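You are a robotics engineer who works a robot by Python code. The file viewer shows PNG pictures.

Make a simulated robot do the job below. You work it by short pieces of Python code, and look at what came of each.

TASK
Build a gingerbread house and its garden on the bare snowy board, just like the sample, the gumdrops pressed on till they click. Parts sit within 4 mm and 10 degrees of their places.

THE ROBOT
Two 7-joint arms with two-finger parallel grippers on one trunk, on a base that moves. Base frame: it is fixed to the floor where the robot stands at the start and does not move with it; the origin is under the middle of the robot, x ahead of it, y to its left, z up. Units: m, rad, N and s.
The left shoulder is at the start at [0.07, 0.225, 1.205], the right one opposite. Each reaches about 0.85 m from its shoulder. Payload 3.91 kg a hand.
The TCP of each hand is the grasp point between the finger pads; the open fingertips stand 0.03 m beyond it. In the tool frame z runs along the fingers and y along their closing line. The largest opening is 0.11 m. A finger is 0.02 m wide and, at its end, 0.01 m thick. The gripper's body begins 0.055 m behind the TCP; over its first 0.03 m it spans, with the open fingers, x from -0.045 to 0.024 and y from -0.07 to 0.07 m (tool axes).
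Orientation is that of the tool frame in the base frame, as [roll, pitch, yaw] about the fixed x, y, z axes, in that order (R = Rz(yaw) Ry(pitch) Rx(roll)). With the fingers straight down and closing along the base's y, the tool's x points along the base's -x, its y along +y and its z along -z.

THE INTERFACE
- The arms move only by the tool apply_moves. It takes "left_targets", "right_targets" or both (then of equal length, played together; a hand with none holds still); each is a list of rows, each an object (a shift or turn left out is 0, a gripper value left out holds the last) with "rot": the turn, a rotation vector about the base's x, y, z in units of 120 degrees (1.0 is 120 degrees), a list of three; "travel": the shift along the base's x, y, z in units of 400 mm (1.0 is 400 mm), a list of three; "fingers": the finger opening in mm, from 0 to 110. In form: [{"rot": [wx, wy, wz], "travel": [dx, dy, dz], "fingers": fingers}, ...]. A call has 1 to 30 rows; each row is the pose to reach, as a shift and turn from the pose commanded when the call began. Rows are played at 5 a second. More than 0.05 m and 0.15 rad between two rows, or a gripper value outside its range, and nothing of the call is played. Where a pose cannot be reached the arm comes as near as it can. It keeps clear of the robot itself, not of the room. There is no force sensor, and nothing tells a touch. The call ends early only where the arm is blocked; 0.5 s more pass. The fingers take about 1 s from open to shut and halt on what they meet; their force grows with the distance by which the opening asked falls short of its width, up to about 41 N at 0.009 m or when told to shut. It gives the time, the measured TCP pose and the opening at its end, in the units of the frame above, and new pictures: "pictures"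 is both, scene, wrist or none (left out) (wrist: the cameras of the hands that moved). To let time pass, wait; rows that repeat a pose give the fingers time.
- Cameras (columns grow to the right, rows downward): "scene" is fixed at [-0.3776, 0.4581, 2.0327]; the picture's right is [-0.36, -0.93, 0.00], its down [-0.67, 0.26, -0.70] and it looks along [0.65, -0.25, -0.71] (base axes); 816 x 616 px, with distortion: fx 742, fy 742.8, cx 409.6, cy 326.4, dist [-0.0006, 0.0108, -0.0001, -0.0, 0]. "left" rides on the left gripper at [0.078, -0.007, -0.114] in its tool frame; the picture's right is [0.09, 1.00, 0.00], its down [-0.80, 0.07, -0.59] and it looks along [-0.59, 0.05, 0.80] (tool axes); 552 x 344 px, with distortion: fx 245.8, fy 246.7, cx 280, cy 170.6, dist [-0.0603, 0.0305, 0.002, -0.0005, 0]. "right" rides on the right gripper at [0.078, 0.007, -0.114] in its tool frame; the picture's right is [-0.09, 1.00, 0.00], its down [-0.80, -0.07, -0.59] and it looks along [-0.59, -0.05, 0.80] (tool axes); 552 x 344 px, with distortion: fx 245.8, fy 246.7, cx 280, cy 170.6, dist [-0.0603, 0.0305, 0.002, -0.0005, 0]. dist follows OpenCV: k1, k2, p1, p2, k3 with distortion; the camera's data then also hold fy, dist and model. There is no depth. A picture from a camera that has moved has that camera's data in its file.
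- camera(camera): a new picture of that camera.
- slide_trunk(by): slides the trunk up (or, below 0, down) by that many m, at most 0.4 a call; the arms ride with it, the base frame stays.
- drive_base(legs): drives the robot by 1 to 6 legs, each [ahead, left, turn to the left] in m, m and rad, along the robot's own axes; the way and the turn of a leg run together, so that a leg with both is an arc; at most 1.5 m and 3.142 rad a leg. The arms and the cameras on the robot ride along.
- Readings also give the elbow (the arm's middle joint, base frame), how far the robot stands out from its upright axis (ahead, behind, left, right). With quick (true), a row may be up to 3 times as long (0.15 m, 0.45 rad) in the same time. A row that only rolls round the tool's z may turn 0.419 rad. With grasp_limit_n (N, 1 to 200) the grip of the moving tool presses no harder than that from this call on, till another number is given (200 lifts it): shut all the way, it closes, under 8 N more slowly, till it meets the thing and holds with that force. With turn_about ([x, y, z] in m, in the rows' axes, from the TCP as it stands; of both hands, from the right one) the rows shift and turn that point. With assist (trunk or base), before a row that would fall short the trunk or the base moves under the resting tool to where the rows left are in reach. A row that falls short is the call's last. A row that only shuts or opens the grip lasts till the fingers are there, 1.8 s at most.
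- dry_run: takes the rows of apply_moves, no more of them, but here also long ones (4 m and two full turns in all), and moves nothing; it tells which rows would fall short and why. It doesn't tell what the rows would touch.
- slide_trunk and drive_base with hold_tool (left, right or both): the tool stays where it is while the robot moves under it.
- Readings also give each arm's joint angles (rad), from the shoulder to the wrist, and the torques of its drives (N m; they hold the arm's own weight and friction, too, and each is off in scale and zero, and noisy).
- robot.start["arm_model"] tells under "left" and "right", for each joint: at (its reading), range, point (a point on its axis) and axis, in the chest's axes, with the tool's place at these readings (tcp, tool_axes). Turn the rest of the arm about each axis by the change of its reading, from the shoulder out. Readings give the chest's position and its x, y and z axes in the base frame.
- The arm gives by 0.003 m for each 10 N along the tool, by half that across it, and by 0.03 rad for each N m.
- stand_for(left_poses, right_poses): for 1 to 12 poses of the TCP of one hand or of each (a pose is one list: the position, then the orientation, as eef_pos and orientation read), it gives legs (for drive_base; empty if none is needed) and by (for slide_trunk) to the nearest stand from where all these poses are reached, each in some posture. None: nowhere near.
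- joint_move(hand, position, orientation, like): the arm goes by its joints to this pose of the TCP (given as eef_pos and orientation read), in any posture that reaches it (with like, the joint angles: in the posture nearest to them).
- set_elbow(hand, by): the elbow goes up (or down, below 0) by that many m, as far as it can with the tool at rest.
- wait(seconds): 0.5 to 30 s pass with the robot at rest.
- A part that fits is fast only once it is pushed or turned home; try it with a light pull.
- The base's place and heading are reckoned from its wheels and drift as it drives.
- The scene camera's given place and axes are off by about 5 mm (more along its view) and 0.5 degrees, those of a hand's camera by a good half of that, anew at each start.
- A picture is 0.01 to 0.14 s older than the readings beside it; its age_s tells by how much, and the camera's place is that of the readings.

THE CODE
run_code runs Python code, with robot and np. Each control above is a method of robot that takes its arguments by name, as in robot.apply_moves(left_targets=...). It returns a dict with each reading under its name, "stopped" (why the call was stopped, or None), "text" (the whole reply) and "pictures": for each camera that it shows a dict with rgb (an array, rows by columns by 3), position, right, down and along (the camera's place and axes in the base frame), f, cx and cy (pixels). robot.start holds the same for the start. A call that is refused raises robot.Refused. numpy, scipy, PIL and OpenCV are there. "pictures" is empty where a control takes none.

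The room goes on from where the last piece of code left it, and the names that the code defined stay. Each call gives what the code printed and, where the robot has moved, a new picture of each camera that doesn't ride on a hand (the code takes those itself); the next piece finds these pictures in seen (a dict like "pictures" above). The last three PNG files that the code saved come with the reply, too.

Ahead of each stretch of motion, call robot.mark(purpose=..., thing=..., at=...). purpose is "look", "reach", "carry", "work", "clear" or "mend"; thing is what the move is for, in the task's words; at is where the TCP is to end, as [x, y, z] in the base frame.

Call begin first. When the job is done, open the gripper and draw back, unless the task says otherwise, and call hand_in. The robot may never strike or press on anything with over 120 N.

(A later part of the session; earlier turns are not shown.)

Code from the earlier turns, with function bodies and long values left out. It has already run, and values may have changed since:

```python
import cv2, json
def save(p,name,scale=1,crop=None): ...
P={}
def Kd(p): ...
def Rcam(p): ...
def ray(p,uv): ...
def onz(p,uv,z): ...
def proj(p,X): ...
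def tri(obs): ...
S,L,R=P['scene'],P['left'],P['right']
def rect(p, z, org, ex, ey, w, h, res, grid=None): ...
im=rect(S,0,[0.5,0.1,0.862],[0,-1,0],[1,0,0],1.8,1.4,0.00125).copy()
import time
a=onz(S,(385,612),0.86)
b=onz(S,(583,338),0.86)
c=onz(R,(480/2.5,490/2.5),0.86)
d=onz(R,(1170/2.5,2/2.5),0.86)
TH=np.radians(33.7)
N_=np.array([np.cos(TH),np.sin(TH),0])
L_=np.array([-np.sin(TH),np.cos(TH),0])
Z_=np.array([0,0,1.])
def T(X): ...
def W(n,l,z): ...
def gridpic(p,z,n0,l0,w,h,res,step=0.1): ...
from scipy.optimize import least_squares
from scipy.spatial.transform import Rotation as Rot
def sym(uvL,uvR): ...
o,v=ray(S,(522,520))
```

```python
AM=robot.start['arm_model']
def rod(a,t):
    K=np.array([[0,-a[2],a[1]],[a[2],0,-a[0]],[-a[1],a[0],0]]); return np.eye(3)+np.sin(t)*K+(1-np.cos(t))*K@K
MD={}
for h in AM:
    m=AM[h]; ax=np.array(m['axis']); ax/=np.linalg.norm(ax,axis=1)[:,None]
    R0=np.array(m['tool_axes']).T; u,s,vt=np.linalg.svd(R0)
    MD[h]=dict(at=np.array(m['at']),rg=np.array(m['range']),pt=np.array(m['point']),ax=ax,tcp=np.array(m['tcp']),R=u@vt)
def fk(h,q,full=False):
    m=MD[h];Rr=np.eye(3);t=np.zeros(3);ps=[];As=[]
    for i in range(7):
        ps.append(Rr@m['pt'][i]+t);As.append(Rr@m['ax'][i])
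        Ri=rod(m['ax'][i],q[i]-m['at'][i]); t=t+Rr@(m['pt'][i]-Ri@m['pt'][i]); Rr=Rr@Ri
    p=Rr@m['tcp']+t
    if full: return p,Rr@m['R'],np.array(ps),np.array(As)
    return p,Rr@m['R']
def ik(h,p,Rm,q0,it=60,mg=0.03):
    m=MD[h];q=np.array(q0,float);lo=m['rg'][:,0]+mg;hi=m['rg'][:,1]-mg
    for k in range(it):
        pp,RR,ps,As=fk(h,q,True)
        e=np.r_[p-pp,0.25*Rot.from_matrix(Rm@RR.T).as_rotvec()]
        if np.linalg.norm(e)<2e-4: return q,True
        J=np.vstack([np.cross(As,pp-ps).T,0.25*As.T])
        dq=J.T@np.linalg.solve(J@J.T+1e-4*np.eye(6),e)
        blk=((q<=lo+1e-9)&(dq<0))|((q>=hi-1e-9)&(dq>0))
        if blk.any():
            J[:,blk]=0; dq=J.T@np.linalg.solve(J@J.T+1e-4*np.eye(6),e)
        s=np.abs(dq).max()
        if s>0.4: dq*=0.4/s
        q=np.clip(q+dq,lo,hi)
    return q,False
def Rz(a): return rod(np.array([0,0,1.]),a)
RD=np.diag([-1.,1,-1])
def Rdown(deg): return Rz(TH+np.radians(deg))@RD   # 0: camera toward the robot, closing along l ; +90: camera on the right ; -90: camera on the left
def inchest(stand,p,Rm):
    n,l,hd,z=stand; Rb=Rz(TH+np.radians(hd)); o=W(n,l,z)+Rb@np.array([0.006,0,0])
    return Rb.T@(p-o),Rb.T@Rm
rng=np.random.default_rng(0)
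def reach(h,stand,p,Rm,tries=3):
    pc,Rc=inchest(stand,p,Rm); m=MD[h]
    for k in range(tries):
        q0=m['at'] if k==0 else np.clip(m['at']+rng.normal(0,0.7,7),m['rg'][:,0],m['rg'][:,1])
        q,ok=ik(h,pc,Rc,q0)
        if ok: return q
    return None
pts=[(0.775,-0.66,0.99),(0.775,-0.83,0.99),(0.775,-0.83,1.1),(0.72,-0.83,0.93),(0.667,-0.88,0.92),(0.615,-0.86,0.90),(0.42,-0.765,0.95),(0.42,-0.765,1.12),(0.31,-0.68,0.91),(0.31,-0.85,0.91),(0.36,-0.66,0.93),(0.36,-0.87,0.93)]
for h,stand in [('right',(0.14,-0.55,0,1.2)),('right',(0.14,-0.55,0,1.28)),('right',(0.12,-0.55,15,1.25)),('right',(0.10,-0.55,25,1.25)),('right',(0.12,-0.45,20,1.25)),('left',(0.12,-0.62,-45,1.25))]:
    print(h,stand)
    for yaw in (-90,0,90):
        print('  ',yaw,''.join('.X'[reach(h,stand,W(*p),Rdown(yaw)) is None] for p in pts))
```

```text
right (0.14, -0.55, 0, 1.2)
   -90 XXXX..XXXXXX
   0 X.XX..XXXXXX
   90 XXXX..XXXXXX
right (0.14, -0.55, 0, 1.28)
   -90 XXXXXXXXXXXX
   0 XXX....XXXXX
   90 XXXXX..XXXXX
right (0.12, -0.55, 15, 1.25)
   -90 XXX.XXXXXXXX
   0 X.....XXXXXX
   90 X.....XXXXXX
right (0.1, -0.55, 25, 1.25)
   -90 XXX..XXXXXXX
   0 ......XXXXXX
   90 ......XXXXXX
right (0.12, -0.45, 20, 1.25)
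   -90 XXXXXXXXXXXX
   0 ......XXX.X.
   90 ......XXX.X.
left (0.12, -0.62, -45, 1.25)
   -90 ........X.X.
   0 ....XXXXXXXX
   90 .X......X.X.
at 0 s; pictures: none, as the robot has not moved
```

```python
for h in MD:
    p,Rr,ps,As=fk(h,np.zeros(7),True); print(h,p,'\n',Rr,'\n',np.c_[ps,As])
def ikall(h,pc,Rc,n=12):
    m=MD[h];out=[]
    for k in range(n):
        q0=rng.uniform(m['rg'][:,0],m['rg'][:,1]) if k else m['at']
        q,ok=ik(h,pc,Rc,q0,it=40)
        if ok: out.append(q)
    return out
t=time.time()
print(len(ikall('right',np.array([0.3,-0.2,-0.25]),RD,30)),time.time()-t)
import os; print(os.cpu_count())
```

```text
left [ 0.0683  0.2251 -0.8497] 
 [[-1.     -0.      0.0041]
 [-0.      1.     -0.0008]
 [-0.0041 -0.0008 -1.    ]] 
 [[ 0.0651  0.1558  0.0004  0.     -1.      0.0006]
 [ 0.0651  0.2258  0.0004  1.      0.0001  0.0042]
 [ 0.0653  0.2257 -0.0896 -0.0041  0.0007  1.    ]
 [ 0.0861  0.2255 -0.2995 -0.     -1.      0.0006]
 [ 0.0673  0.2253 -0.5847  1.     -0.      0.0041]
 [ 0.0675  0.2253 -0.6597  0.     -1.      0.0008]
 [ 0.0678  0.2252 -0.7147 -0.0041  0.0008  1.    ]]
right [ 0.0686 -0.2248 -0.8495] 
 [[-1.      0.      0.004 ]
 [ 0.      1.     -0.0007]
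 [-0.004  -0.0007 -1.    ]] 
 [[ 0.0651 -0.1542  0.0006  0.     -1.      0.0006]
 [ 0.0651 -0.2242  0.0006 -1.      0.0001 -0.0039]
 [ 0.0655 -0.2242 -0.0894  0.004  -0.0007 -1.    ]
 [ 0.0864 -0.2244 -0.2994 -0.0001 -1.      0.0008]
 [ 0.0676 -0.2246 -0.5845 -1.      0.0001 -0.004 ]
 [ 0.0678 -0.2247 -0.6595 -0.0001 -1.      0.0007]
 [ 0.0681 -0.2247 -0.7145  0.004  -0.0007 -1.    ]]
0 0.6143255233764648
2
at 0 s; pictures: none, as the robot has not moved
```

```python
def fkb(h,Q):
    m=MD[h];B=len(Q);Rr=np.tile(np.eye(3),(B,1,1));t=np.zeros((B,3));ps=[];As=[]
    for i in range(7):
        ps.append(Rr@m['pt'][i]+t);As.append(Rr@m['ax'][i])
        a=m['ax'][i];K=np.array([[0,-a[2],a[1]],[a[2],0,-a[0]],[-a[1],a[0],0]]);th=(Q[:,i]-m['at'][i])[:,None,None]
        Ri=np.eye(3)+np.sin(th)*K+(1-np.cos(th))*(K@K)
        t=t+np.einsum('bij,bj->bi',Rr,m['pt'][i]-Ri@m['pt'][i]);Rr=Rr@Ri
    return Rr@m['tcp']+t,Rr@m['R'],np.stack(ps,1),np.stack(As,1)
def ikb(h,Pp,Rm,Q,it=40,mg=0.04):
    m=MD[h];lo=m['rg'][:,0]+mg;hi=m['rg'][:,1]-mg;Q=np.clip(Q,lo,hi)
    for k in range(it+1):
        pp,RR,ps,As=fkb(h,Q)
        e=np.c_[Pp-pp,0.25*Rot.from_matrix(Rm@RR.transpose(0,2,1)).as_rotvec()]
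        if k==it: break
        J=np.concatenate([np.cross(As,pp[:,None]-ps),0.25*As],2).transpose(0,2,1)
        sol=lambda J: np.einsum('bji,bj->bi',J,np.linalg.solve(J@J.transpose(0,2,1)+1e-4*np.eye(6),e[...,None])[...,0])
        dq=sol(J); blk=((Q<=lo+1e-9)&(dq<0))|((Q>=hi-1e-9)&(dq>0))
        dq=sol(J*(~blk)[:,None,:])
        s=np.abs(dq).max(1,keepdims=True); dq*=np.minimum(1,0.4/np.maximum(s,1e-9))
        Q=np.clip(Q+dq,lo,hi)
    return Q,np.linalg.norm(e,axis=1)<5e-4
def canb(h,Pc,Rc,ns=6,it=30):
    m=MD[h];B=len(Pc)
    Q=np.repeat(m['at'][None],B*ns,0)+rng.normal(0,0.8,(B*ns,7)); Q[::ns]=m['at']
    Q,ok=ikb(h,np.repeat(Pc,ns,0),np.repeat(Rc,ns,0),Q,it)
    return ok.reshape(B,ns),Q.reshape(B,ns,7)
xs=np.arange(0.75,0.09,-0.05);ys=np.arange(0.3,-0.81,-0.05)
t=time.time()
for z in (-0.15,-0.25,-0.35,-0.45):
    G=np.array([[x,y,z] for x in xs for y in ys])
    ok=np.zeros(len(G),bool)
    for yaw in (0,):
        ok|=canb('right',G,np.tile(Rz(yaw)@RD,(len(G),1,1)),8)[0].any(1)
    ok=ok.reshape(len(xs),len(ys)); print('z',z,' y from .3 to -.8')
    for i,x in enumerate(xs): print('%.2f'%x,''.join('o' if v else '.' for v in ok[i]))
print(time.time()-t)
```

```text
z -0.15  y from .3 to -.8
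0.75 .......................
0.70 .......................
0.65 .........oo............
0.60 ......o.o..............
0.55 .....oo....ooooooo.o...
0.50 ....o.oo.oooooooooooo..
0.45 .......ooooooooooooooo.
0.40 .........ooooooooooooo.
0.35 ..........ooooooooooooo
0.30 ............ooooooooooo
0.25 ..............ooooooooo
0.20 ...............oooooooo
0.15 ................ooooooo
0.10 ................o.ooooo
z -0.25  y from .3 to -.8
0.75 .......................
0.70 ..............o........
0.65 .........oo.oo.........
0.60 .....ooo...o.o.........
0.55 .....ooo.oooooooooo....
0.50 ......oooooooooooooo...
0.45 ...o..o.ooooooooooooo..
0.40 .........ooooooooooooo.
0.35 ..........ooooooooooooo
0.30 ............ooooooooooo
0.25 ..............ooooooooo
0.20 ...............oooooooo
0.15 ...............oooooooo
0.10 .................oooooo
z -0.35  y from .3 to -.8
0.75 .......................
0.70 .........o.............
0.65 ........oooo...........
0.60 ......oo...o.o.ooo.....
0.55 .....o.o.o..o..oooo....
0.50 ....oo.oo..ooooooo.....
0.45 ...o.o.o.o.oooooooooo..
0.40 .......ooooooooooooooo.
0.35 ..........ooooooooooo..
0.30 ..........ooooooooooooo
0.25 ..........ooooooooooooo
0.20 .............oooooooooo
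0.15 ..............ooooooooo
0.10 ......o........oooooooo
z -0.45  y from .3 to -.8
0.75 .......................
0.70 .......................
0.65 ........o..oo..........
0.60 .......oo.o..oo.o......
0.55 .....o.ooo.ooooooo.....
0.50 ....ooooooooo.ooooo....
0.45 ....ooo.o...oo.ooooo...
0.40 ...oo.ooooo.o.ooooooo..
0.35 ...ooo.o.ooooooooooooo.
0.30 .....o...ooooooooooooo.
0.25 ..oo.....oooooooooooooo
0.20 ....o....oooooooooooooo
0.15 .......o.oooooooooooooo
0.10 ...o..o.ooooooooooooooo
2.434309482574463
at 0 s; pictures: none, as the robot has not moved
```

```python
pts=[(0.775,-0.66,1.0),(0.775,-0.83,1.0),(0.775,-0.83,1.08),(0.72,-0.83,0.95),(0.667,-0.88,0.94),(0.615,-0.86,0.92),(0.615,-0.64,1.0),(0.45,-0.765,1.0),(0.39,-0.765,1.12),(0.42,-0.715,0.96),(0.31,-0.68,0.92),(0.31,-0.85,0.92),(0.36,-0.66,0.95),(0.36,-0.87,1.02)]
def seeds(h,ns):
    m=MD[h]; return m['at']+rng.normal(0,0.35,(ns,7))
def test(h,stand,pts,yaw=90,ns=4):
    PC=[inchest(stand,W(*p),Rdown(yaw)) for p in pts]
    Pc=np.array([a for a,b in PC]);Rc=np.array([b for a,b in PC])
    Q=seeds(h,ns*len(pts)); Q[:,6]=1.0
    Q,ok=ikb(h,np.repeat(Pc,ns,0),np.repeat(Rc,ns,0),Q,40)
    return ok.reshape(-1,ns).any(1)
t=time.time()
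for n,l,hd in [(0.14,-0.55,0),(0.14,-0.5,10),(0.12,-0.5,20),(0.10,-0.5,30),(0.12,-0.5,30),(0.12,-0.45,30),(0.10,-0.55,30),(0.10,-0.5,45),(0.10,-0.55,45),(0.08,-0.55,60),(0.1,-0.6,45)]:
    print((n,l,hd),*[('%.2f '%z)+''.join('o' if v else '.' for v in test('right',(n,l,hd,z),pts)) for z in (1.25,1.3,1.35,1.4,1.44)])
print(time.time()-t)
```

```text
(0.14, -0.55, 0) 1.25 ....oo.o...... 1.30 .....o.o.o..o. 1.35 .......o...o.. 1.40 .......o.ooo.o 1.44 ...........o.o
(0.14, -0.5, 10) 1.25 .oooooo....... 1.30 .oooooo....... 1.35 ..o.oooo.o.o.. 1.40 ....o..o.ooooo 1.44 ....oo.o.ooooo
(0.12, -0.5, 20) 1.25 ooooooo....... 1.30 ooooooo....o.. 1.35 .ooooooo.o.o.o 1.40 ..o.oooo.ooooo 1.44 ..o..o.o.ooooo
(0.1, -0.5, 30) 1.25 ooooooo....... 1.30 ooooooo....o.. 1.35 oooooooo.o.o.o 1.40 .oo.oooo.ooooo 1.44 .ooooooo.ooooo
(0.12, -0.5, 30) 1.25 ooooooo....... 1.30 ooooooo....o.. 1.35 oooooooo...o.o 1.40 .ooooooo.ooooo 1.44 oooooooo.ooooo
(0.12, -0.45, 30) 1.25 ooooooo....o.. 1.30 oooooooo...o.. 1.35 oooooooo.o.o.o 1.40 oooooooo.ooooo 1.44 o.oooooo.ooooo
(0.1, -0.55, 30) 1.25 ooooooo....... 1.30 ooooooo....... 1.35 oooooooo.o.o.. 1.40 .ooooooo.ooooo 1.44 ..o.oo.o.ooooo
(0.1, -0.5, 45) 1.25 ooooooo....o.. 1.30 ooooooo......o 1.35 oooooooo...o.o 1.40 oooooooo.o..oo 1.44 oooooooo.ooooo
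(0.1, -0.55, 45) 1.25 ooooooo....... 1.30 ooooooo....o.. 1.35 ooooooo....o.o 1.40 oooooooo.oo.oo 1.44 oooooooo.ooooo
(0.08, -0.55, 60) 1.25 ooooooo....o.. 1.30 ooooooo......o 1.35 oooooooo...o.o 1.40 oooooooo.oooo. 1.44 oooooooo.oooo.
(0.1, -0.6, 45) 1.25 ooooooo....... 1.30 ooooooo....... 1.35 ooooooo....o.. 1.40 oooooooo.oooo. 1.44 .ooooooo.ooooo
1.7798755168914795
at 0 s; pictures: none, as the robot has not moved
```

```python
def margin_solve(h,Pc,Rc,ns=6):
    m=MD[h];B=len(Pc)
    Q=seeds(h,ns*B); Q[:,6]=1.0
    best=np.full(B,-1.0)
    for mg in (0.03,0.1,0.2):
        Q,ok=ikb(h,np.repeat(Pc,ns,0),np.repeat(Rc,ns,0),Q,30,mg)
        best[ok.reshape(B,ns).any(1)]=mg
    return best
xs=np.arange(0.70,-0.11,-0.05);ys=np.arange(0.1,-0.86,-0.05)
G2=np.array([[x,y] for x in xs for y in ys]);rows=[]
for z in (-0.22,-0.3,-0.38,-0.46,-0.54):
    G=np.c_[G2,np.full(len(G2),z)]
    b=margin_solve('right',G,np.tile(Rz(1.2)@RD,(len(G),1,1)),4).reshape(len(xs),len(ys))
    rows.append([''.join({-1:'.',0.03:'-',0.1:'o',0.2:'O'}[v] for v in r) for r in b])
print('y from .1 to -.85; z -.22 -.3 -.38 -.46 -.54')
for i,x in enumerate(xs): print('%5.2f'%x,' '.join(r[i] for r in rows))
```

```text
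y from .1 to -.85; z -.22 -.3 -.38 -.46 -.54
 0.70 .................... .................... .................... .................... ....................
 0.65 .................... .................... .................... .................... ....................
 0.60 .................... .................... ..........O......... .................... .....O..O...........
 0.55 .......--ooooo-..... .........----....... .................... .................... ....................
 0.50 ......-oOOOOOOOo.... .......-ooOOOoO..... .........---..O..... ......O............. .....OO.....O.......
 0.45 .....-oOOOOOOOOOO... ......-oOOOOOOOo.... ........-oooOo...... .............OOO.... ......O......OO.....
 0.40 .O...oOOOOOOOOOOOO.. .....-oOOOOOOOOOO... .......-oOOOOOOOO... ..........O.OO.OO... .O.......O.OOOOO....
 0.35 .....oooOOOOOOOOOOo. .....-oOOOOOOOOOOO.. ......OoOOOOOOOOOO.. ......O.OOO-OOOOOO.. O........O.OOOOOO...
 0.30 ....--..-oOOOOOOOOO. .....---ooOOOOOOOOo. ......-oOOOOOOOOOOO. .........-OOOOOOOO.. .......OOOOOOOOOO...
 0.25 ..........-OOOOOOOOo .........-oOOOOOOOO. ...O..--ooOOOOOOOOO. ....O..OOOOOOOOOOO.. .......OOOOOOOOOOO..
 0.20 ...........oOOOOOOOO o.........-oOOOOOOO- ...O....-oOOOOOOOOO. ...OOOOOOOOOOOOOOOO. ..O..OOOOOOOOOOOOO..
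 0.15 ...........-ooOOOOOO ...........oOOOOOOOO .........-oOOOOOOOOO o...OOoooOOOOOOOOOO. ...O.OOOOOOOOOOOOO..
 0.10 .............-oOOOOO ...........--oOOOOOO ..o-......-OOOOOOOOO .....o--ooOOOOOOOOO. ....OOOOOOOOOOOOOO..
 0.05 ...............oOOOO ............--oOOOOO ..........-oOOOOOOOO O-.OOo--ooOOOOOOOOO. ..OOOOOOOOOOOOOOOO..
-0.00 ...............-oOOO ...........-oOOOOOOO ..........-oOOOOOOOO ..OOOoooo.OOOOOOOOO. ..OOOOOOOOOOOOOOOO..
-0.05 ................OOOO ...........oOOOOOOOo ....-.....oOOOOOOOo. ..OOOOOo.OOOoOOOOOO. .OOOOOO.OOOOOOOOOO..
-0.10 .............OOO-OOO ..........ooOOOOOOO. ...oo....oOOOOOOOO.. .OOOoOOOOOOOOoooOOO. OOOOOOOOOOOOOOOOOO..
at 0 s; pictures: none, as the robot has not moved
```

```python
import matplotlib; 
```

```text
Traceback (most recent call last):
  File "code11", line 2, in <module>
    import matplotlib;
    ^^^^^^^^^^^^^^^^^
ModuleNotFoundError: No module named 'matplotlib'
at 0 s; pictures: none, as the robot has not moved
```

```python
def swivel(h,Q):
    pp,RR,ps,As=fkb(h,Q); s=ps[:,1];e=ps[:,3];w=ps[:,4]
    d=w-s;d/=np.linalg.norm(d,axis=1,keepdims=True)
    up=Z_-d*d[:,2:3];up/=np.linalg.norm(up,axis=1,keepdims=True)
    out=np.cross(d,up)*(1 if h=='right' else -1)
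    return np.degrees(np.arctan2(((e-s)*out).sum(1),((e-s)*up).sum(1)))
m=MD['right']
for az in (-30,-70):
  for z in (-0.3,-0.42):
    print('az',az,'z',z,' swivel 0(up)..90(out)..180(down), from -30, step 10')
    for r in (0.15,0.2,0.25,0.3,0.4,0.45,0.5,0.55,0.6):
        p=np.array([0.065+r*np.cos(np.radians(az)),-0.225+r*np.sin(np.radians(az)),z])
        Q=rng.uniform(m['rg'][:,0],m['rg'][:,1],(500,7))
        Q,ok=ikb('right',np.tile(p,(500,1)),np.tile(Rz(1.2)@RD,(500,1,1)),Q,35)
        sw=swivel('right',Q[ok]) if ok.any() else np.array([])
        sw=np.where(sw<-90,sw+360,sw)
        hh=np.histogram(sw,np.arange(-30,231,10))[0]
        print('%.2f'%r,''.join('o' if v else '.' for v in hh))
print(swivel('right',m['at'][None]),swivel('left',MD['left']['at'][None]))
```

```text
az -30 z -0.3  swivel 0(up)..90(out)..180(down), from -30, step 10
0.15 ..........................
0.20 ..........................
0.25 o....ooooooo..............
0.30 o....ooooooo..............
0.40 o....ooooooo..............
0.45 o...oooooooo..............
0.50 o...oooooooo..............
0.55 o...ooooooo........oooo...
0.60 o....ooo...........ooo....
az -30 z -0.42  swivel 0(up)..90(out)..180(down), from -30, step 10
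0.15 ...oooo.ooooo.....ooo.....
0.20 ...oooooooooo....ooooo....
0.25 ....o.ooooooo....ooooo....
0.30 ....ooooooooo....ooooooo..
0.40 ....oooooooooo....oooooo..
0.45 ........oooooo....oooooo..
0.50 .......ooooooo.....oooo...
0.55 ......ooooooooooooo.ooo...
0.60 .o..o..............oooo...
az -70 z -0.3  swivel 0(up)..90(out)..180(down), from -30, step 10
0.15 ..........................
0.20 ..........................
0.25 oooooooooooo..............
0.30 oooooooooooo..............
0.40 oooooooooooo..............
0.45 oooooooooooo..............
0.50 oooooooooooo..............
0.55 ooooooooooo........oooo...
0.60 oooooooo...........oooo.o.
az -70 z -0.42  swivel 0(up)..90(out)..180(down), from -30, step 10
0.15 oooooooooooo.......o......
0.20 ooooooooooooo.....oo......
0.25 ooooooooooooo.....ooo..oo.
0.30 ooooooooooooo.....ooooooo.
0.40 oooooooooooooo.....ooooo..
0.45 oooooooooooooo....oooooo..
0.50 oooooooooooooo.....oooo...
0.55 o..ooo.ooooooooo.ooooooooo
0.60 .o..oo.............ooo....
[54.2945] [48.1214]
at 0 s; pictures: none, as the robot has not moved
```

```python
for az,z,r in [(-50,-0.35,0.45),(-50,-0.35,0.5),(-50,-0.35,0.55),(-50,-0.35,0.58)]:
    p=np.array([0.065+r*np.cos(np.radians(az)),-0.225+r*np.sin(np.radians(az)),z])
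    Q=rng.uniform(m['rg'][:,0],m['rg'][:,1],(600,7))
    Q,ok=ikb('right',np.tile(p,(600,1)),np.tile(Rz(2.1)@RD,(600,1,1)),Q,40)
    Q=Q[ok];sw=swivel('right',Q);o=np.argsort(sw);Q=Q[o];sw=sw[o]
    k=(sw>-20)&(sw<140)
    print(az,z,r);print(np.round(np.c_[sw,Q][k][::max(1,k.sum()//10)],2))
```

```text
-50 -0.35 0.45
[[-19.06   2.19   0.52   2.42   1.64   0.36   0.46   0.39]
 [ -8.1    2.29   0.62   2.5    1.65   0.16   0.49   0.26]
 [ -6.95   2.3    0.63   2.51   1.65   0.13   0.49   0.25]
 [ -5.24   2.31   0.65   2.53   1.65   0.1    0.49   0.23]
 [ 12.87  -0.68   2.31  -0.48   1.65  -0.25   0.48   0.01]
 [ 54.45  -0.4    1.84  -0.2    1.56  -0.97   0.25  -0.43]
 [ 77.15   0.41   1.57  -0.7    1.49  -1.28   0.03  -0.61]
 [ 77.3    0.9    1.57  -1.19   1.49  -1.28   0.03  -0.61]
 [ 77.47   1.82   1.57  -2.11   1.49  -1.28   0.02  -0.61]
 [ 77.59  -1.06   1.57   0.77   1.49  -1.29   0.02  -0.61]
 [ 83.21  -0.27   1.5    0.05   1.47  -1.35  -0.04  -0.64]]
-50 -0.35 0.5
[[-19.45   2.1    0.59   2.46   1.41   0.4    0.58   0.45]
 [-15.22  -1.     2.52  -0.65   1.42   0.32   0.6    0.39]
 [-12.48   2.16   0.65   2.52   1.42   0.26   0.6    0.35]
 [-11.91   2.16   0.65   2.53   1.42   0.25   0.61   0.34]
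 [ 23.48  -0.78   2.17  -0.26   1.4   -0.48   0.57  -0.17]
 [ 52.32  -0.83   1.88   0.2    1.31  -0.98   0.36  -0.52]
 [ 64.9    2.07   1.37  -2.53   1.26  -1.16   0.23  -0.64]
 [ 66.11  -1.11   1.76   0.67   1.25  -1.17   0.22  -0.65]
 [ 76.2    1.48   1.43  -1.78   1.21  -1.29   0.09  -0.74]
 [ 82.67   1.03   1.43  -1.24   1.19  -1.36   0.01  -0.78]
 [ 89.51   0.69   1.39  -0.8    1.16  -1.43  -0.09  -0.82]]
-50 -0.35 0.55
[[-19.94   1.97   0.68   2.52   1.13   0.46   0.72   0.52]
 [-19.32   1.98   0.68   2.53   1.14   0.45   0.72   0.51]
 [-12.11  -1.11   2.42  -0.54   1.16   0.28   0.74   0.38]
 [-12.11  -1.11   2.42  -0.54   1.16   0.28   0.74   0.38]
 [ 21.41  -1.01   2.18  -0.09   1.13  -0.49   0.71  -0.21]
 [ 39.06  -1.1    2.04   0.26   1.04  -0.84   0.6   -0.5 ]
 [ 39.83  -1.11   2.04   0.28   1.04  -0.86   0.59  -0.51]
 [ 53.67   1.85   1.18  -2.48   0.95  -1.08   0.45  -0.69]
 [ 75.87   1.41   1.24  -1.71   0.82  -1.32   0.16  -0.92]
 [ 89.06   1.15   1.22  -1.24   0.76  -1.42  -0.04  -1.02]
 [ 89.69   1.14   1.22  -1.22   0.76  -1.43  -0.05  -1.03]]
-50 -0.35 0.58
[[ 43.5    1.72   1.05  -2.53   0.72  -1.01   0.64  -0.7 ]
 [ 43.5    1.72   1.05  -2.53   0.72  -1.01   0.64  -0.7 ]
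 [ 43.81   1.71   1.05  -2.52   0.72  -1.02   0.64  -0.71]
 [ 46.19   1.68   1.05  -2.45   0.69  -1.06   0.62  -0.75]
 [ 58.53   1.52   1.05  -2.1    0.55  -1.23   0.47  -0.94]
 [ 71.01   1.4    1.02  -1.78   0.4   -1.35   0.29  -1.11]
 [ 77.41   1.35   0.99  -1.63   0.31  -1.39   0.19  -1.19]
 [ 82.74   1.33   0.92  -1.45   0.14  -1.42   0.05  -1.31]
 [ 83.25   1.33   0.92  -1.46   0.14  -1.42   0.05  -1.31]
 [ 84.41   1.33   0.93  -1.46   0.15  -1.42   0.06  -1.31]
 [133.29   1.1    0.99  -0.43   0.2   -1.41  -0.76  -1.53]]
at 0 s; pictures: none, as the robot has not moved
```

```python
B2=np.array([1.7,1.0,-2.0,1.4,-1.2,0.3,0.3]); B1=np.array([-0.3,2.1,0.3,1.7,-1.1,0.4,0.3])
def test(h,stand,pts,yaw=90,ns=5,B=B2,mg=0.08):
    PC=[inchest(stand,W(*p),Rdown(yaw)) for p in pts]
    Pc=np.array([a for a,b in PC]);Rc=np.array([b for a,b in PC])
    Q=B+rng.normal(0,0.25,(ns*len(pts),7))
    Q,ok=ikb(h,np.repeat(Pc,ns,0),np.repeat(Rc,ns,0),Q,40,mg)
    ok&=((Q[:,1]<1.57)==(B[1]<1.57))
    return ok.reshape(-1,ns).any(1)
pts=[(0.775,-0.66,1.0),(0.775,-0.83,1.0),(0.775,-0.83,1.08),(0.72,-0.83,0.95),(0.667,-0.88,0.94),(0.615,-0.86,0.92),(0.615,-0.64,1.0),(0.45,-0.765,1.0),(0.385,-0.765,1.08),(0.42,-0.715,0.99),(0.31,-0.68,0.94),(0.31,-0.85,0.92),(0.36,-0.66,1.0),(0.36,-0.87,1.02)]
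for B in (B2,B1):
  for n,l,hd in [(0.16,-0.4,10),(0.16,-0.35,10),(0.14,-0.4,20),(0.14,-0.45,20),(0.12,-0.4,30),(0.12,-0.45,30),(0.14,-0.42,30),(0.12,-0.45,45),(0.10,-0.45,45),(0.10,-0.5,60)]:
    print((n,l,hd),*[('%.2f '%z)+''.join('o' if v else '.' for v in test('right',(n,l,hd,z),pts,B=B)) for z in (1.25,1.3,1.35,1.4,1.44)])
  print()
```

```text
(0.16, -0.4, 10) 1.25 oo.oo.o....... 1.30 ooooooo....... 1.35 ooooooo....... 1.40 ooooooo....... 1.44 ooooooo...o...
(0.16, -0.35, 10) 1.25 oo.oo.o....... 1.30 ooooooo....... 1.35 ooooooo....... 1.40 ooooooo....... 1.44 ooooooo.......
(0.14, -0.4, 20) 1.25 oo.o.......... 1.30 oo.o..o....... 1.35 ooooo.o....... 1.40 ooooooo....... 1.44 ooooooo.......
(0.14, -0.45, 20) 1.25 oo.o..o....... 1.30 oo.o..o....... 1.35 ooooo.o....... 1.40 ooooooo....... 1.44 ooooooo...o...
(0.12, -0.4, 30) 1.25 .............. 1.30 oo............ 1.35 oo.o.......... 1.40 oooo.......... 1.44 oooooo........
(0.12, -0.45, 30) 1.25 o............. 1.30 oo............ 1.35 oo.o.......... 1.40 oooo..o....... 1.44 ooooooo...o...
(0.14, -0.42, 30) 1.25 .............. 1.30 o............. 1.35 oo............ 1.40 oooo.......... 1.44 ooooo.o...o...
(0.12, -0.45, 45) 1.25 .............. 1.30 .............. 1.35 .............. 1.40 ..........o... 1.44 o.........oo..
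(0.1, -0.45, 45) 1.25 .............. 1.30 .............. 1.35 .............. 1.40 o..........o.. 1.44 oo........oo..
(0.1, -0.5, 60) 1.25 .............. 1.30 ...........o.. 1.35 ...........o.. 1.40 ..........oo.o 1.44 ..........oo.o

(0.16, -0.4, 10) 1.25 ooooooo....o.. 1.30 .ooooooo...o.. 1.35 ..o.oooo...o.o 1.40 ..o...oo.ooo.o 1.44 .......ooo.ooo
(0.16, -0.35, 10) 1.25 oooooooo...o.. 1.30 oooooooo...o.o 1.35 ..o..ooo.o.o.o 1.40 ......oooooo.o 1.44 .......ooooooo
(0.14, -0.4, 20) 1.25 ooooooo....o.. 1.30 oooooooo...o.. 1.35 oooo.ooo...o.o 1.40 ..o..ooo.ooo.o 1.44 ......oooooooo
(0.14, -0.45, 20) 1.25 ooooooo....... 1.30 ooooooo....o.. 1.35 oooo.ooo...o.o 1.40 ..o...oo.ooo.o 1.44 ..o....o.o.o.o
(0.12, -0.4, 30) 1.25 ooooooo....o.. 1.30 ooooooo....o.o 1.35 oooooooo.o.o.o 1.40 o.o.oooo.ooo.o 1.44 ..o...oooooooo
(0.12, -0.45, 30) 1.25 ooooooo....o.. 1.30 ooooooo....o.o 1.35 oooooooo...o.o 1.40 .oo.oooo.ooo.o 1.44 ..o...oo.o.o.o
(0.14, -0.42, 30) 1.25 ooooooo....o.. 1.30 ooooooo....o.o 1.35 oooooooo...o.o 1.40 ooo.oooo.ooo.o 1.44 ..o..ooo.o.o.o
(0.12, -0.45, 45) 1.25 ooooooo....o.. 1.30 ooooooo....o.o 1.35 oooooooo...o.o 1.40 oooooooo.o...o 1.44 oooooooooo..oo
(0.1, -0.45, 45) 1.25 ooooooo....o.. 1.30 oooooooo...o.o 1.35 oooooooo...o.o 1.40 oooooooo.oo..o 1.44 o.oooooooo..o.
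(0.1, -0.5, 60) 1.25 ooooooo....... 1.30 oooooooo...... 1.35 oooooooo.....o 1.40 oooooooo.o.... 1.44 oooooooooo....
at 0 s; pictures: none, as the robot has not moved
```

```python
def onn(p,uv,n):
    o,v=ray(p,uv); return T(o+v*(n-o@N_)/(v@N_))
def onl(p,uv,l):
    o,v=ray(p,uv); return T(o+v*(l-o@L_)/(v@L_))
c6=lambda u,v:(360+u/6,130+v/6)
for nm,uv,n in [('g2 top',(513,88),.765),('g2 r',(612,150),.765),('g1 top',(438,283),.765),('g1 r',(545,332),.765),('w2 tr',(780,212),.715),('w2 tl',(643,325),.715),('w1 tr',(595,392),.715),('w1 tl',(443,520),.715),('t1',(575,553),.666),('t2',(674,441),.666),('t3',(775,342),.666),('t4',(875,260),.666),('door',(828,470),.616),('f1',(728,608),.616),('f1',(638,695),.616)]:
    print(nm,onn(S,c6(*uv),n))
print('gum',onl(S,c6(186,490),-0.43),onl(S,c6(186,490),-0.45))
pts=[(0.768,-0.66,1.0),(0.768,-0.82,1.0),(0.768,-0.82,1.08),(0.717,-0.82,0.95),(0.667,-0.87,0.94),(0.615,-0.86,0.92),(0.615,-0.64,1.0),(0.46,-0.765,1.0),(0.385,-0.765,1.09),(0.42,-0.715,0.99),(0.31,-0.68,0.94),(0.31,-0.85,0.92),(0.36,-0.66,1.0),(0.36,-0.87,1.02)]
for n,l,hd in [(0.15,-0.35,25),(0.15,-0.35,35),(0.13,-0.35,35),(0.15,-0.32,35),(0.13,-0.35,45),(0.15,-0.35,45),(0.17,-0.33,35),(0.17,-0.3,35)]:
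    print((n,l,hd),*[('%.2f '%z)+''.join('o' if v else '.' for v in test('right',(n,l,hd,z),pts,B=B1,ns=8)) for z in (1.3,1.35,1.38,1.41,1.44)])
```

```text
g2 top [ 0.765  -0.727   1.0691]
g2 r [ 0.765  -0.8072  0.9987]
g1 top [ 0.765  -0.676   1.0054]
g1 r [ 0.765  -0.7602  0.934 ]
w2 tr [ 0.715  -0.8673  0.9549]
w2 tl [ 0.715  -0.756   0.9599]
w1 tr [ 0.715  -0.7201  0.9472]
w1 tl [ 0.715  -0.6075  0.9515]
t1 [ 0.666  -0.6289  0.9434]
t2 [ 0.666  -0.7021  0.954 ]
t3 [ 0.666  -0.781   0.9569]
t4 [ 0.666  -0.8646  0.9511]
door [ 0.616  -0.7426  0.9364]
f1 [ 0.616  -0.6673  0.9138]
f1 [ 0.616  -0.5993  0.9145]
gum [ 0.7088 -0.43    1.0773] [ 0.7239 -0.45    1.0586]
(0.15, -0.35, 25) 1.30 oooooooo...o.o 1.35 oooooooo.ooo.o 1.38 oooooooo.ooo.o 1.41 ..o..ooooooo.o 1.44 ..o...oooooooo
(0.15, -0.35, 35) 1.30 oooooooooo.o.o 1.35 oooooooooooo.o 1.38 oooooooooooo.o 1.41 ..ooooooooo.oo 1.44 o.o.oooooo..oo
(0.13, -0.35, 35) 1.30 oooooooo.o.o.o 1.35 oooooooooooo.o 1.38 oooooooooooo.o 1.41 ooo.ooooooo.oo 1.44 o.o..oooooo.oo
(0.15, -0.32, 35) 1.30 oooooooo.ooo.o 1.35 oooooooooooo.o 1.38 ooooooooooo.oo 1.41 ooooooooooo.oo 1.44 o.o...oooo..oo
(0.13, -0.35, 45) 1.30 oooooooo.oo... 1.35 ooooooooooo..o 1.38 ooooooooooo.o. 1.41 oooooooooo..oo 1.44 oooo.ooooo..o.
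(0.15, -0.35, 45) 1.30 ooooooooooo... 1.35 ooooooooooo... 1.38 oooooooooo..o. 1.41 oooooooooo..o. 1.44 oooo.ooooo..o.
(0.17, -0.33, 35) 1.30 oooooooooooo.o 1.35 oooooooo.ooo.o 1.38 ooooooooooo..o 1.41 ooooooooooo.oo 1.44 o.oooooooo..oo
(0.17, -0.3, 35) 1.30 oooooooo.ooo.o 1.35 ooooooooooo.oo 1.38 ooooooooooo.oo 1.41 ooooooooooo.oo 1.44 o.o...oooo..oo
at 0 s; pictures: none, as the robot has not moved
```

```python
import pickle
ST=dict(robot.start); LOG=[]; PICS=[]
def upd(r):
    global ST
    ST={**ST,**{k:v for k,v in r.items() if k!='pictures'}}
    if r.get('stopped'): print('STOPPED:',r['stopped'])
    return r
def pose(h='right',s=None):
    s=s or ST
    return np.array(s[h+'_eef_pos'],float),Rot.from_euler('xyz',s[h+'_orientation']).as_matrix()
def show(h='right'):
    p,Rm=pose(h); rv=Rm@RD.T; e=np.degrees(Rot.from_matrix(Rz(-TH)@rv).as_euler('xyz'))
    print(h,'t=%.1f'%ST['t'],'nlz',T(p),'rpy',np.round(e,2),'w',ST[h+'_width'],'q',np.round(ST[h+'_joint angles'],2),'trunk',ST['chest position'][2])
def base():
    x,y,a=ST['robot x, y, heading']; t=T([x,y,0]); return t[0],t[1],np.degrees(a-TH)
def leg_to(n,l,hd):
    x,y,a=ST['robot x, y, heading']; d=W(n,l,0)-[x,y,0]; th=TH+np.radians(hd)-a
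    v=Rz(-a-th/2)@d*((th/2)/np.sin(th/2) if abs(th)>1e-6 else 1)
    return [float(v[0]),float(v[1]),float(th)]
def snap(cam='right'):
    r=robot.camera(camera=cam); p=r['pictures'][cam]
    if cam+'_eef_pos' in r: upd(r)
    if cam!='scene': p['tcp']=pose(cam); p['w']=ST[cam+'_width']
    p['cam']=cam; p['id']=len(PICS); p['base']=list(ST['robot x, y, heading']); PICS.append(p); return p
for c in ('left','right'):
    P[c]['tcp']=pose(c);P[c]['w']=0.11;P[c]['cam']=c;P[c]['id']=len(PICS);P[c]['base']=list(ST['robot x, y, heading']);PICS.append(P[c])
leg=leg_to(0.16,-0.36,33); print(leg)
end=W(0.16,-0.36,0)+Rz(TH+np.radians(33))@np.array([0.4143,-0.3017,1.285])
print(T(end))
robot.mark(purpose='look',thing='sample',at=end.tolist())
upd(robot.slide_trunk(by=0.16)); show()
r=upd(robot.drive_base(legs=[leg])); print(r['text']); print(base()); show(); show('left')
a=snap('right');b=snap('left');save(a,'r.png',2.5);save(b,'l.png',2.5)
```

```text
[0.17015710729205671, -0.3818154972460799, 1.1651346110802177]
[ 0.6718 -0.3874  1.285 ]
right t=2.5 nlz [ 0.1779 -0.48    1.2822] rpy [  0.09   0.06 -33.73] w 0.11 q [-0.24  2.36  0.48  2.02 -1.29  0.74  2.42] trunk 1.364
t: 5.7
left_eef_pos: [0.3863, 0.4033, 1.2971]
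left_orientation: [3.138, 0.0, -2.002]
left_width: 0.1102
left_joint angles: [2.306, 0.325, -2.288, 1.203, -1.461, 0.789, 2.234]
left_joint torques: [17.83, 0.28, 5.68, -4.99, 0.03, 0.09, -0.16]
left_elbow: [0.1723, 0.1891, 1.55]
right_eef_pos: [0.7725, 0.0447, 1.283]
right_orientation: [3.14, -0.004, -2.003]
right_width: 0.11
right_joint angles: [-0.236, 2.365, 0.483, 2.018, -1.295, 0.737, 2.423]
right_joint torques: [10.63, 6.44, 6.13, -5.49, 0.08, 0.0, 0.04]
right_elbow: [0.7727, -0.2602, 1.5764]
trunk travel left (down, up): [-0.86, 0.08]
robot x, y, heading: [0.3252, -0.2052, 1.139]
stands out: [0.631, 0.265, 0.385, 0.513]
chest position: [0.3309, -0.2, 1.3661]
chest axes: [[0.4181, 0.9084, -0.0049], [-0.9084, 0.4181, 0.002], [0.0038, 0.0037, 1.0]]
cut short: leg 1
(np.float64(0.1566974040045034), np.float64(-0.35115239366726436), np.float64(31.559892865400762))
right t=5.7 nlz [ 0.6675 -0.3914  1.283 ] rpy [ 0.09  0.23 31.54] w 0.11 q [-0.24  2.37  0.48  2.02 -1.3   0.74  2.42] trunk 1.3661
left t=5.7 nlz [0.5452 0.1212 1.2971] rpy [ 0.21  0.   31.59] w 0.1102 q [ 2.31  0.32 -2.29  1.2  -1.46  0.79  2.23] trunk 1.3661
at 6 s; pictures: scene, r.png, l.png
```

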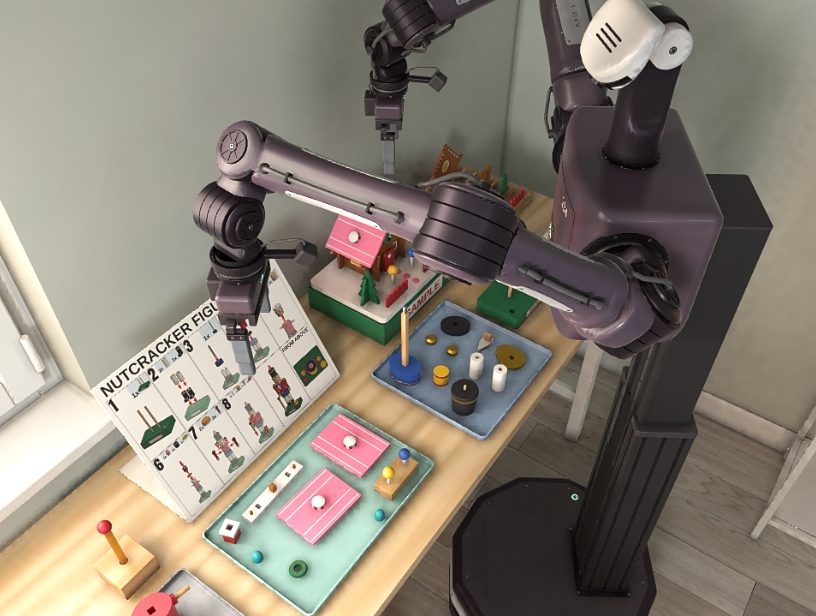

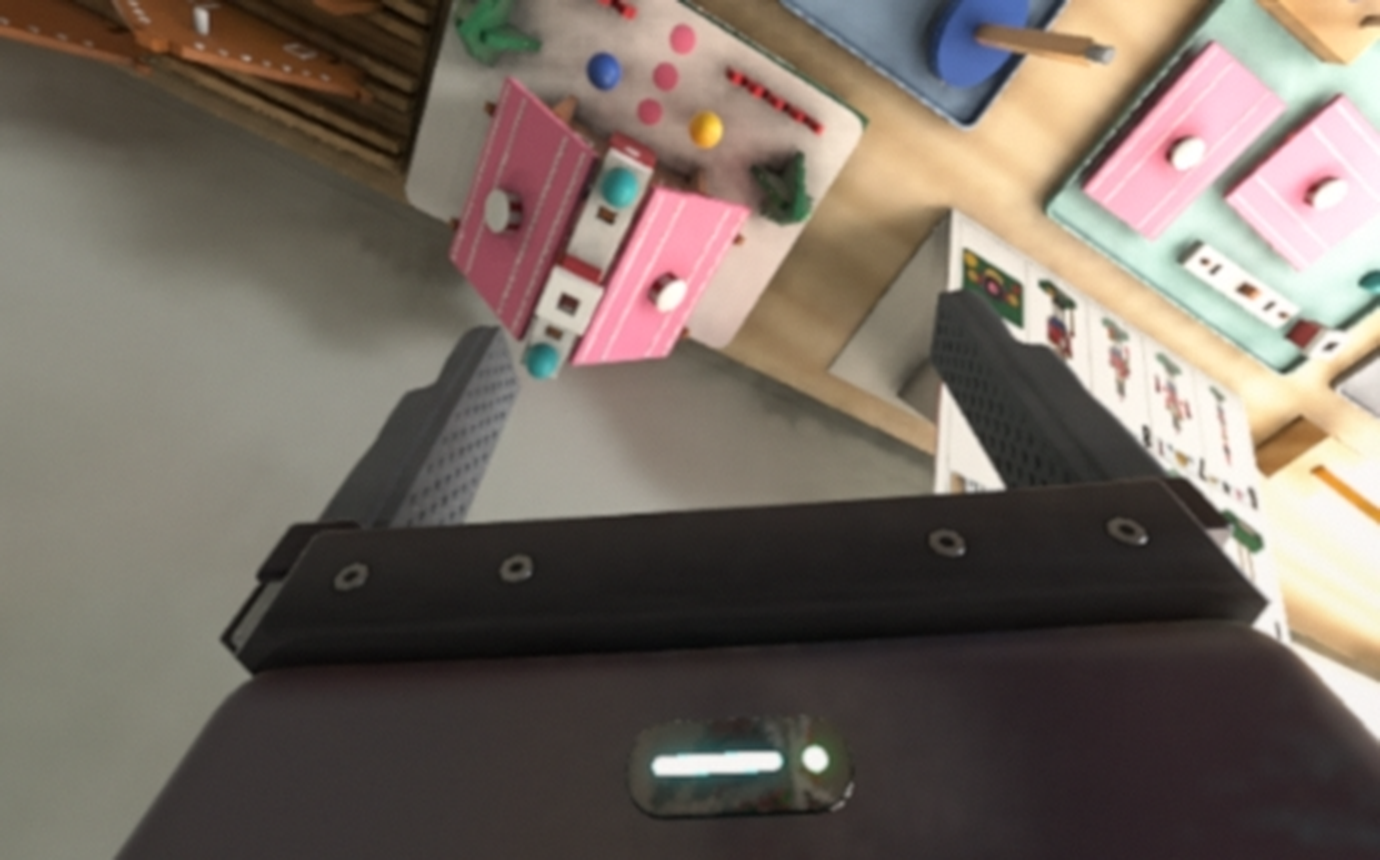

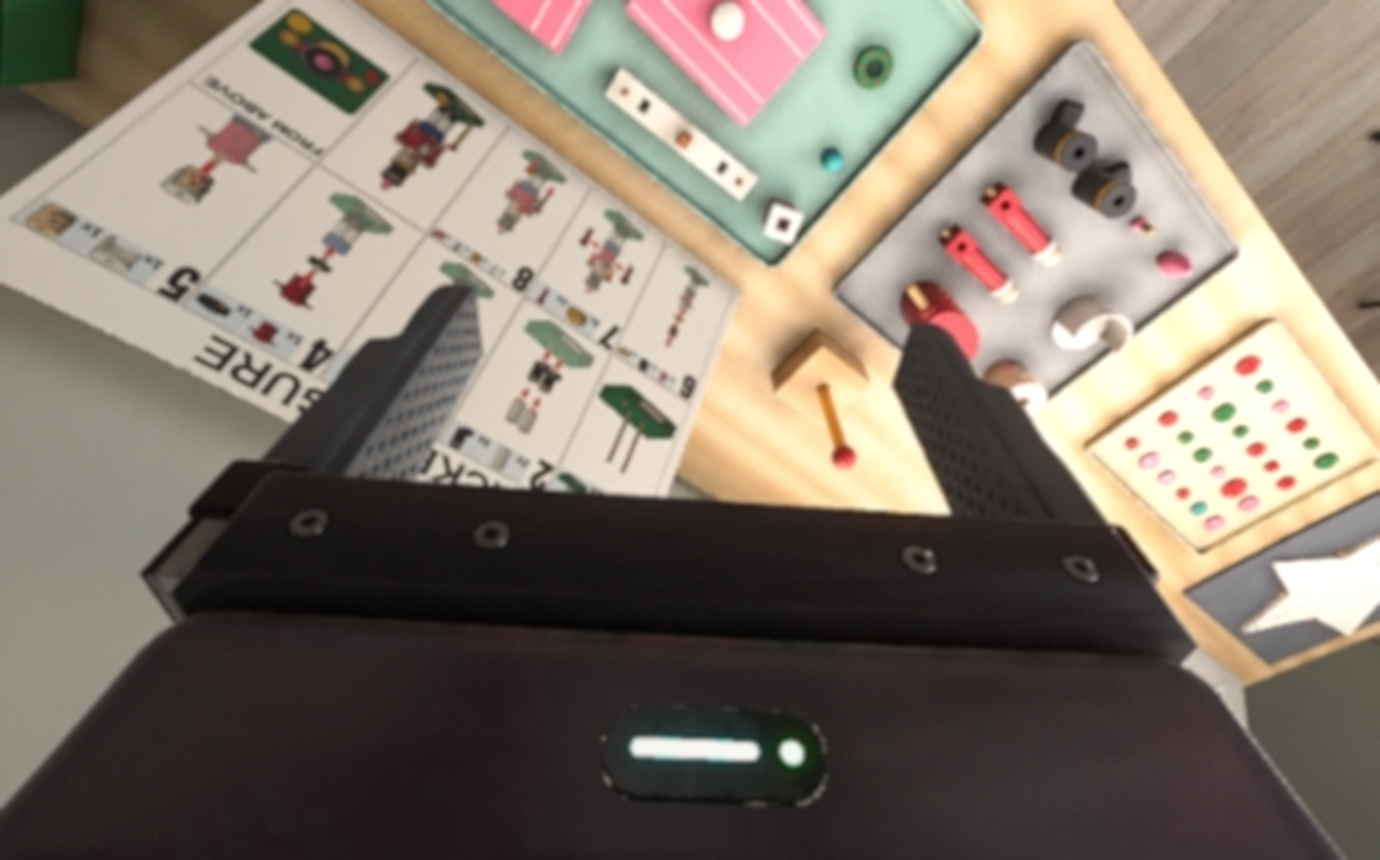

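```python
print({k:v for k,v in r.items() if k not in ('pictures','text')})
S2=seen['scene']; 
save(S2,'a.png',8,(295,190,455,350))
save(a['rgb'][::-1,::-1],'b.png',6,(552-360,344-160,552-150,344))
save(S2,'c.png',5,(190,395,450,616))
```

```text
{'stopped': None, 't': 5.7, 'left_eef_pos': [0.3863, 0.4033, 1.2971], 'left_orientation': [3.138, 0.0, -2.002], 'left_width': 0.1102, 'left_joint angles': [2.306, 0.325, -2.288, 1.203, -1.461, 0.789, 2.234], 'left_joint torques': [17.83, 0.28, 5.68, -4.99, 0.03, 0.09, -0.16], 'left_elbow': [0.1723, 0.1891, 1.55], 'right_eef_pos': [0.7725, 0.0447, 1.283], 'right_orientation': [3.14, -0.004, -2.003], 'right_width': 0.11, 'right_joint angles': [-0.236, 2.365, 0.483, 2.018, -1.295, 0.737, 2.423], 'right_joint torques': [10.63, 6.44, 6.13, -5.49, 0.08, 0.0, 0.04], 'right_elbow': [0.7727, -0.2602, 1.5764], 'trunk travel left (down, up)': [-0.86, 0.08], 'robot x, y, heading': [0.3252, -0.2052, 1.139], 'stands out': [0.631, 0.265, 0.385, 0.513], 'chest position': [0.3309, -0.2, 1.3661], 'chest axes': [[0.4181, 0.9084, -0.0049], [-0.9084, 0.4181, 0.002], [0.0038, 0.0037, 1.0]], 'cut short': 'leg 1'}
at 6 s; pictures: a.png, b.png, c.png
```

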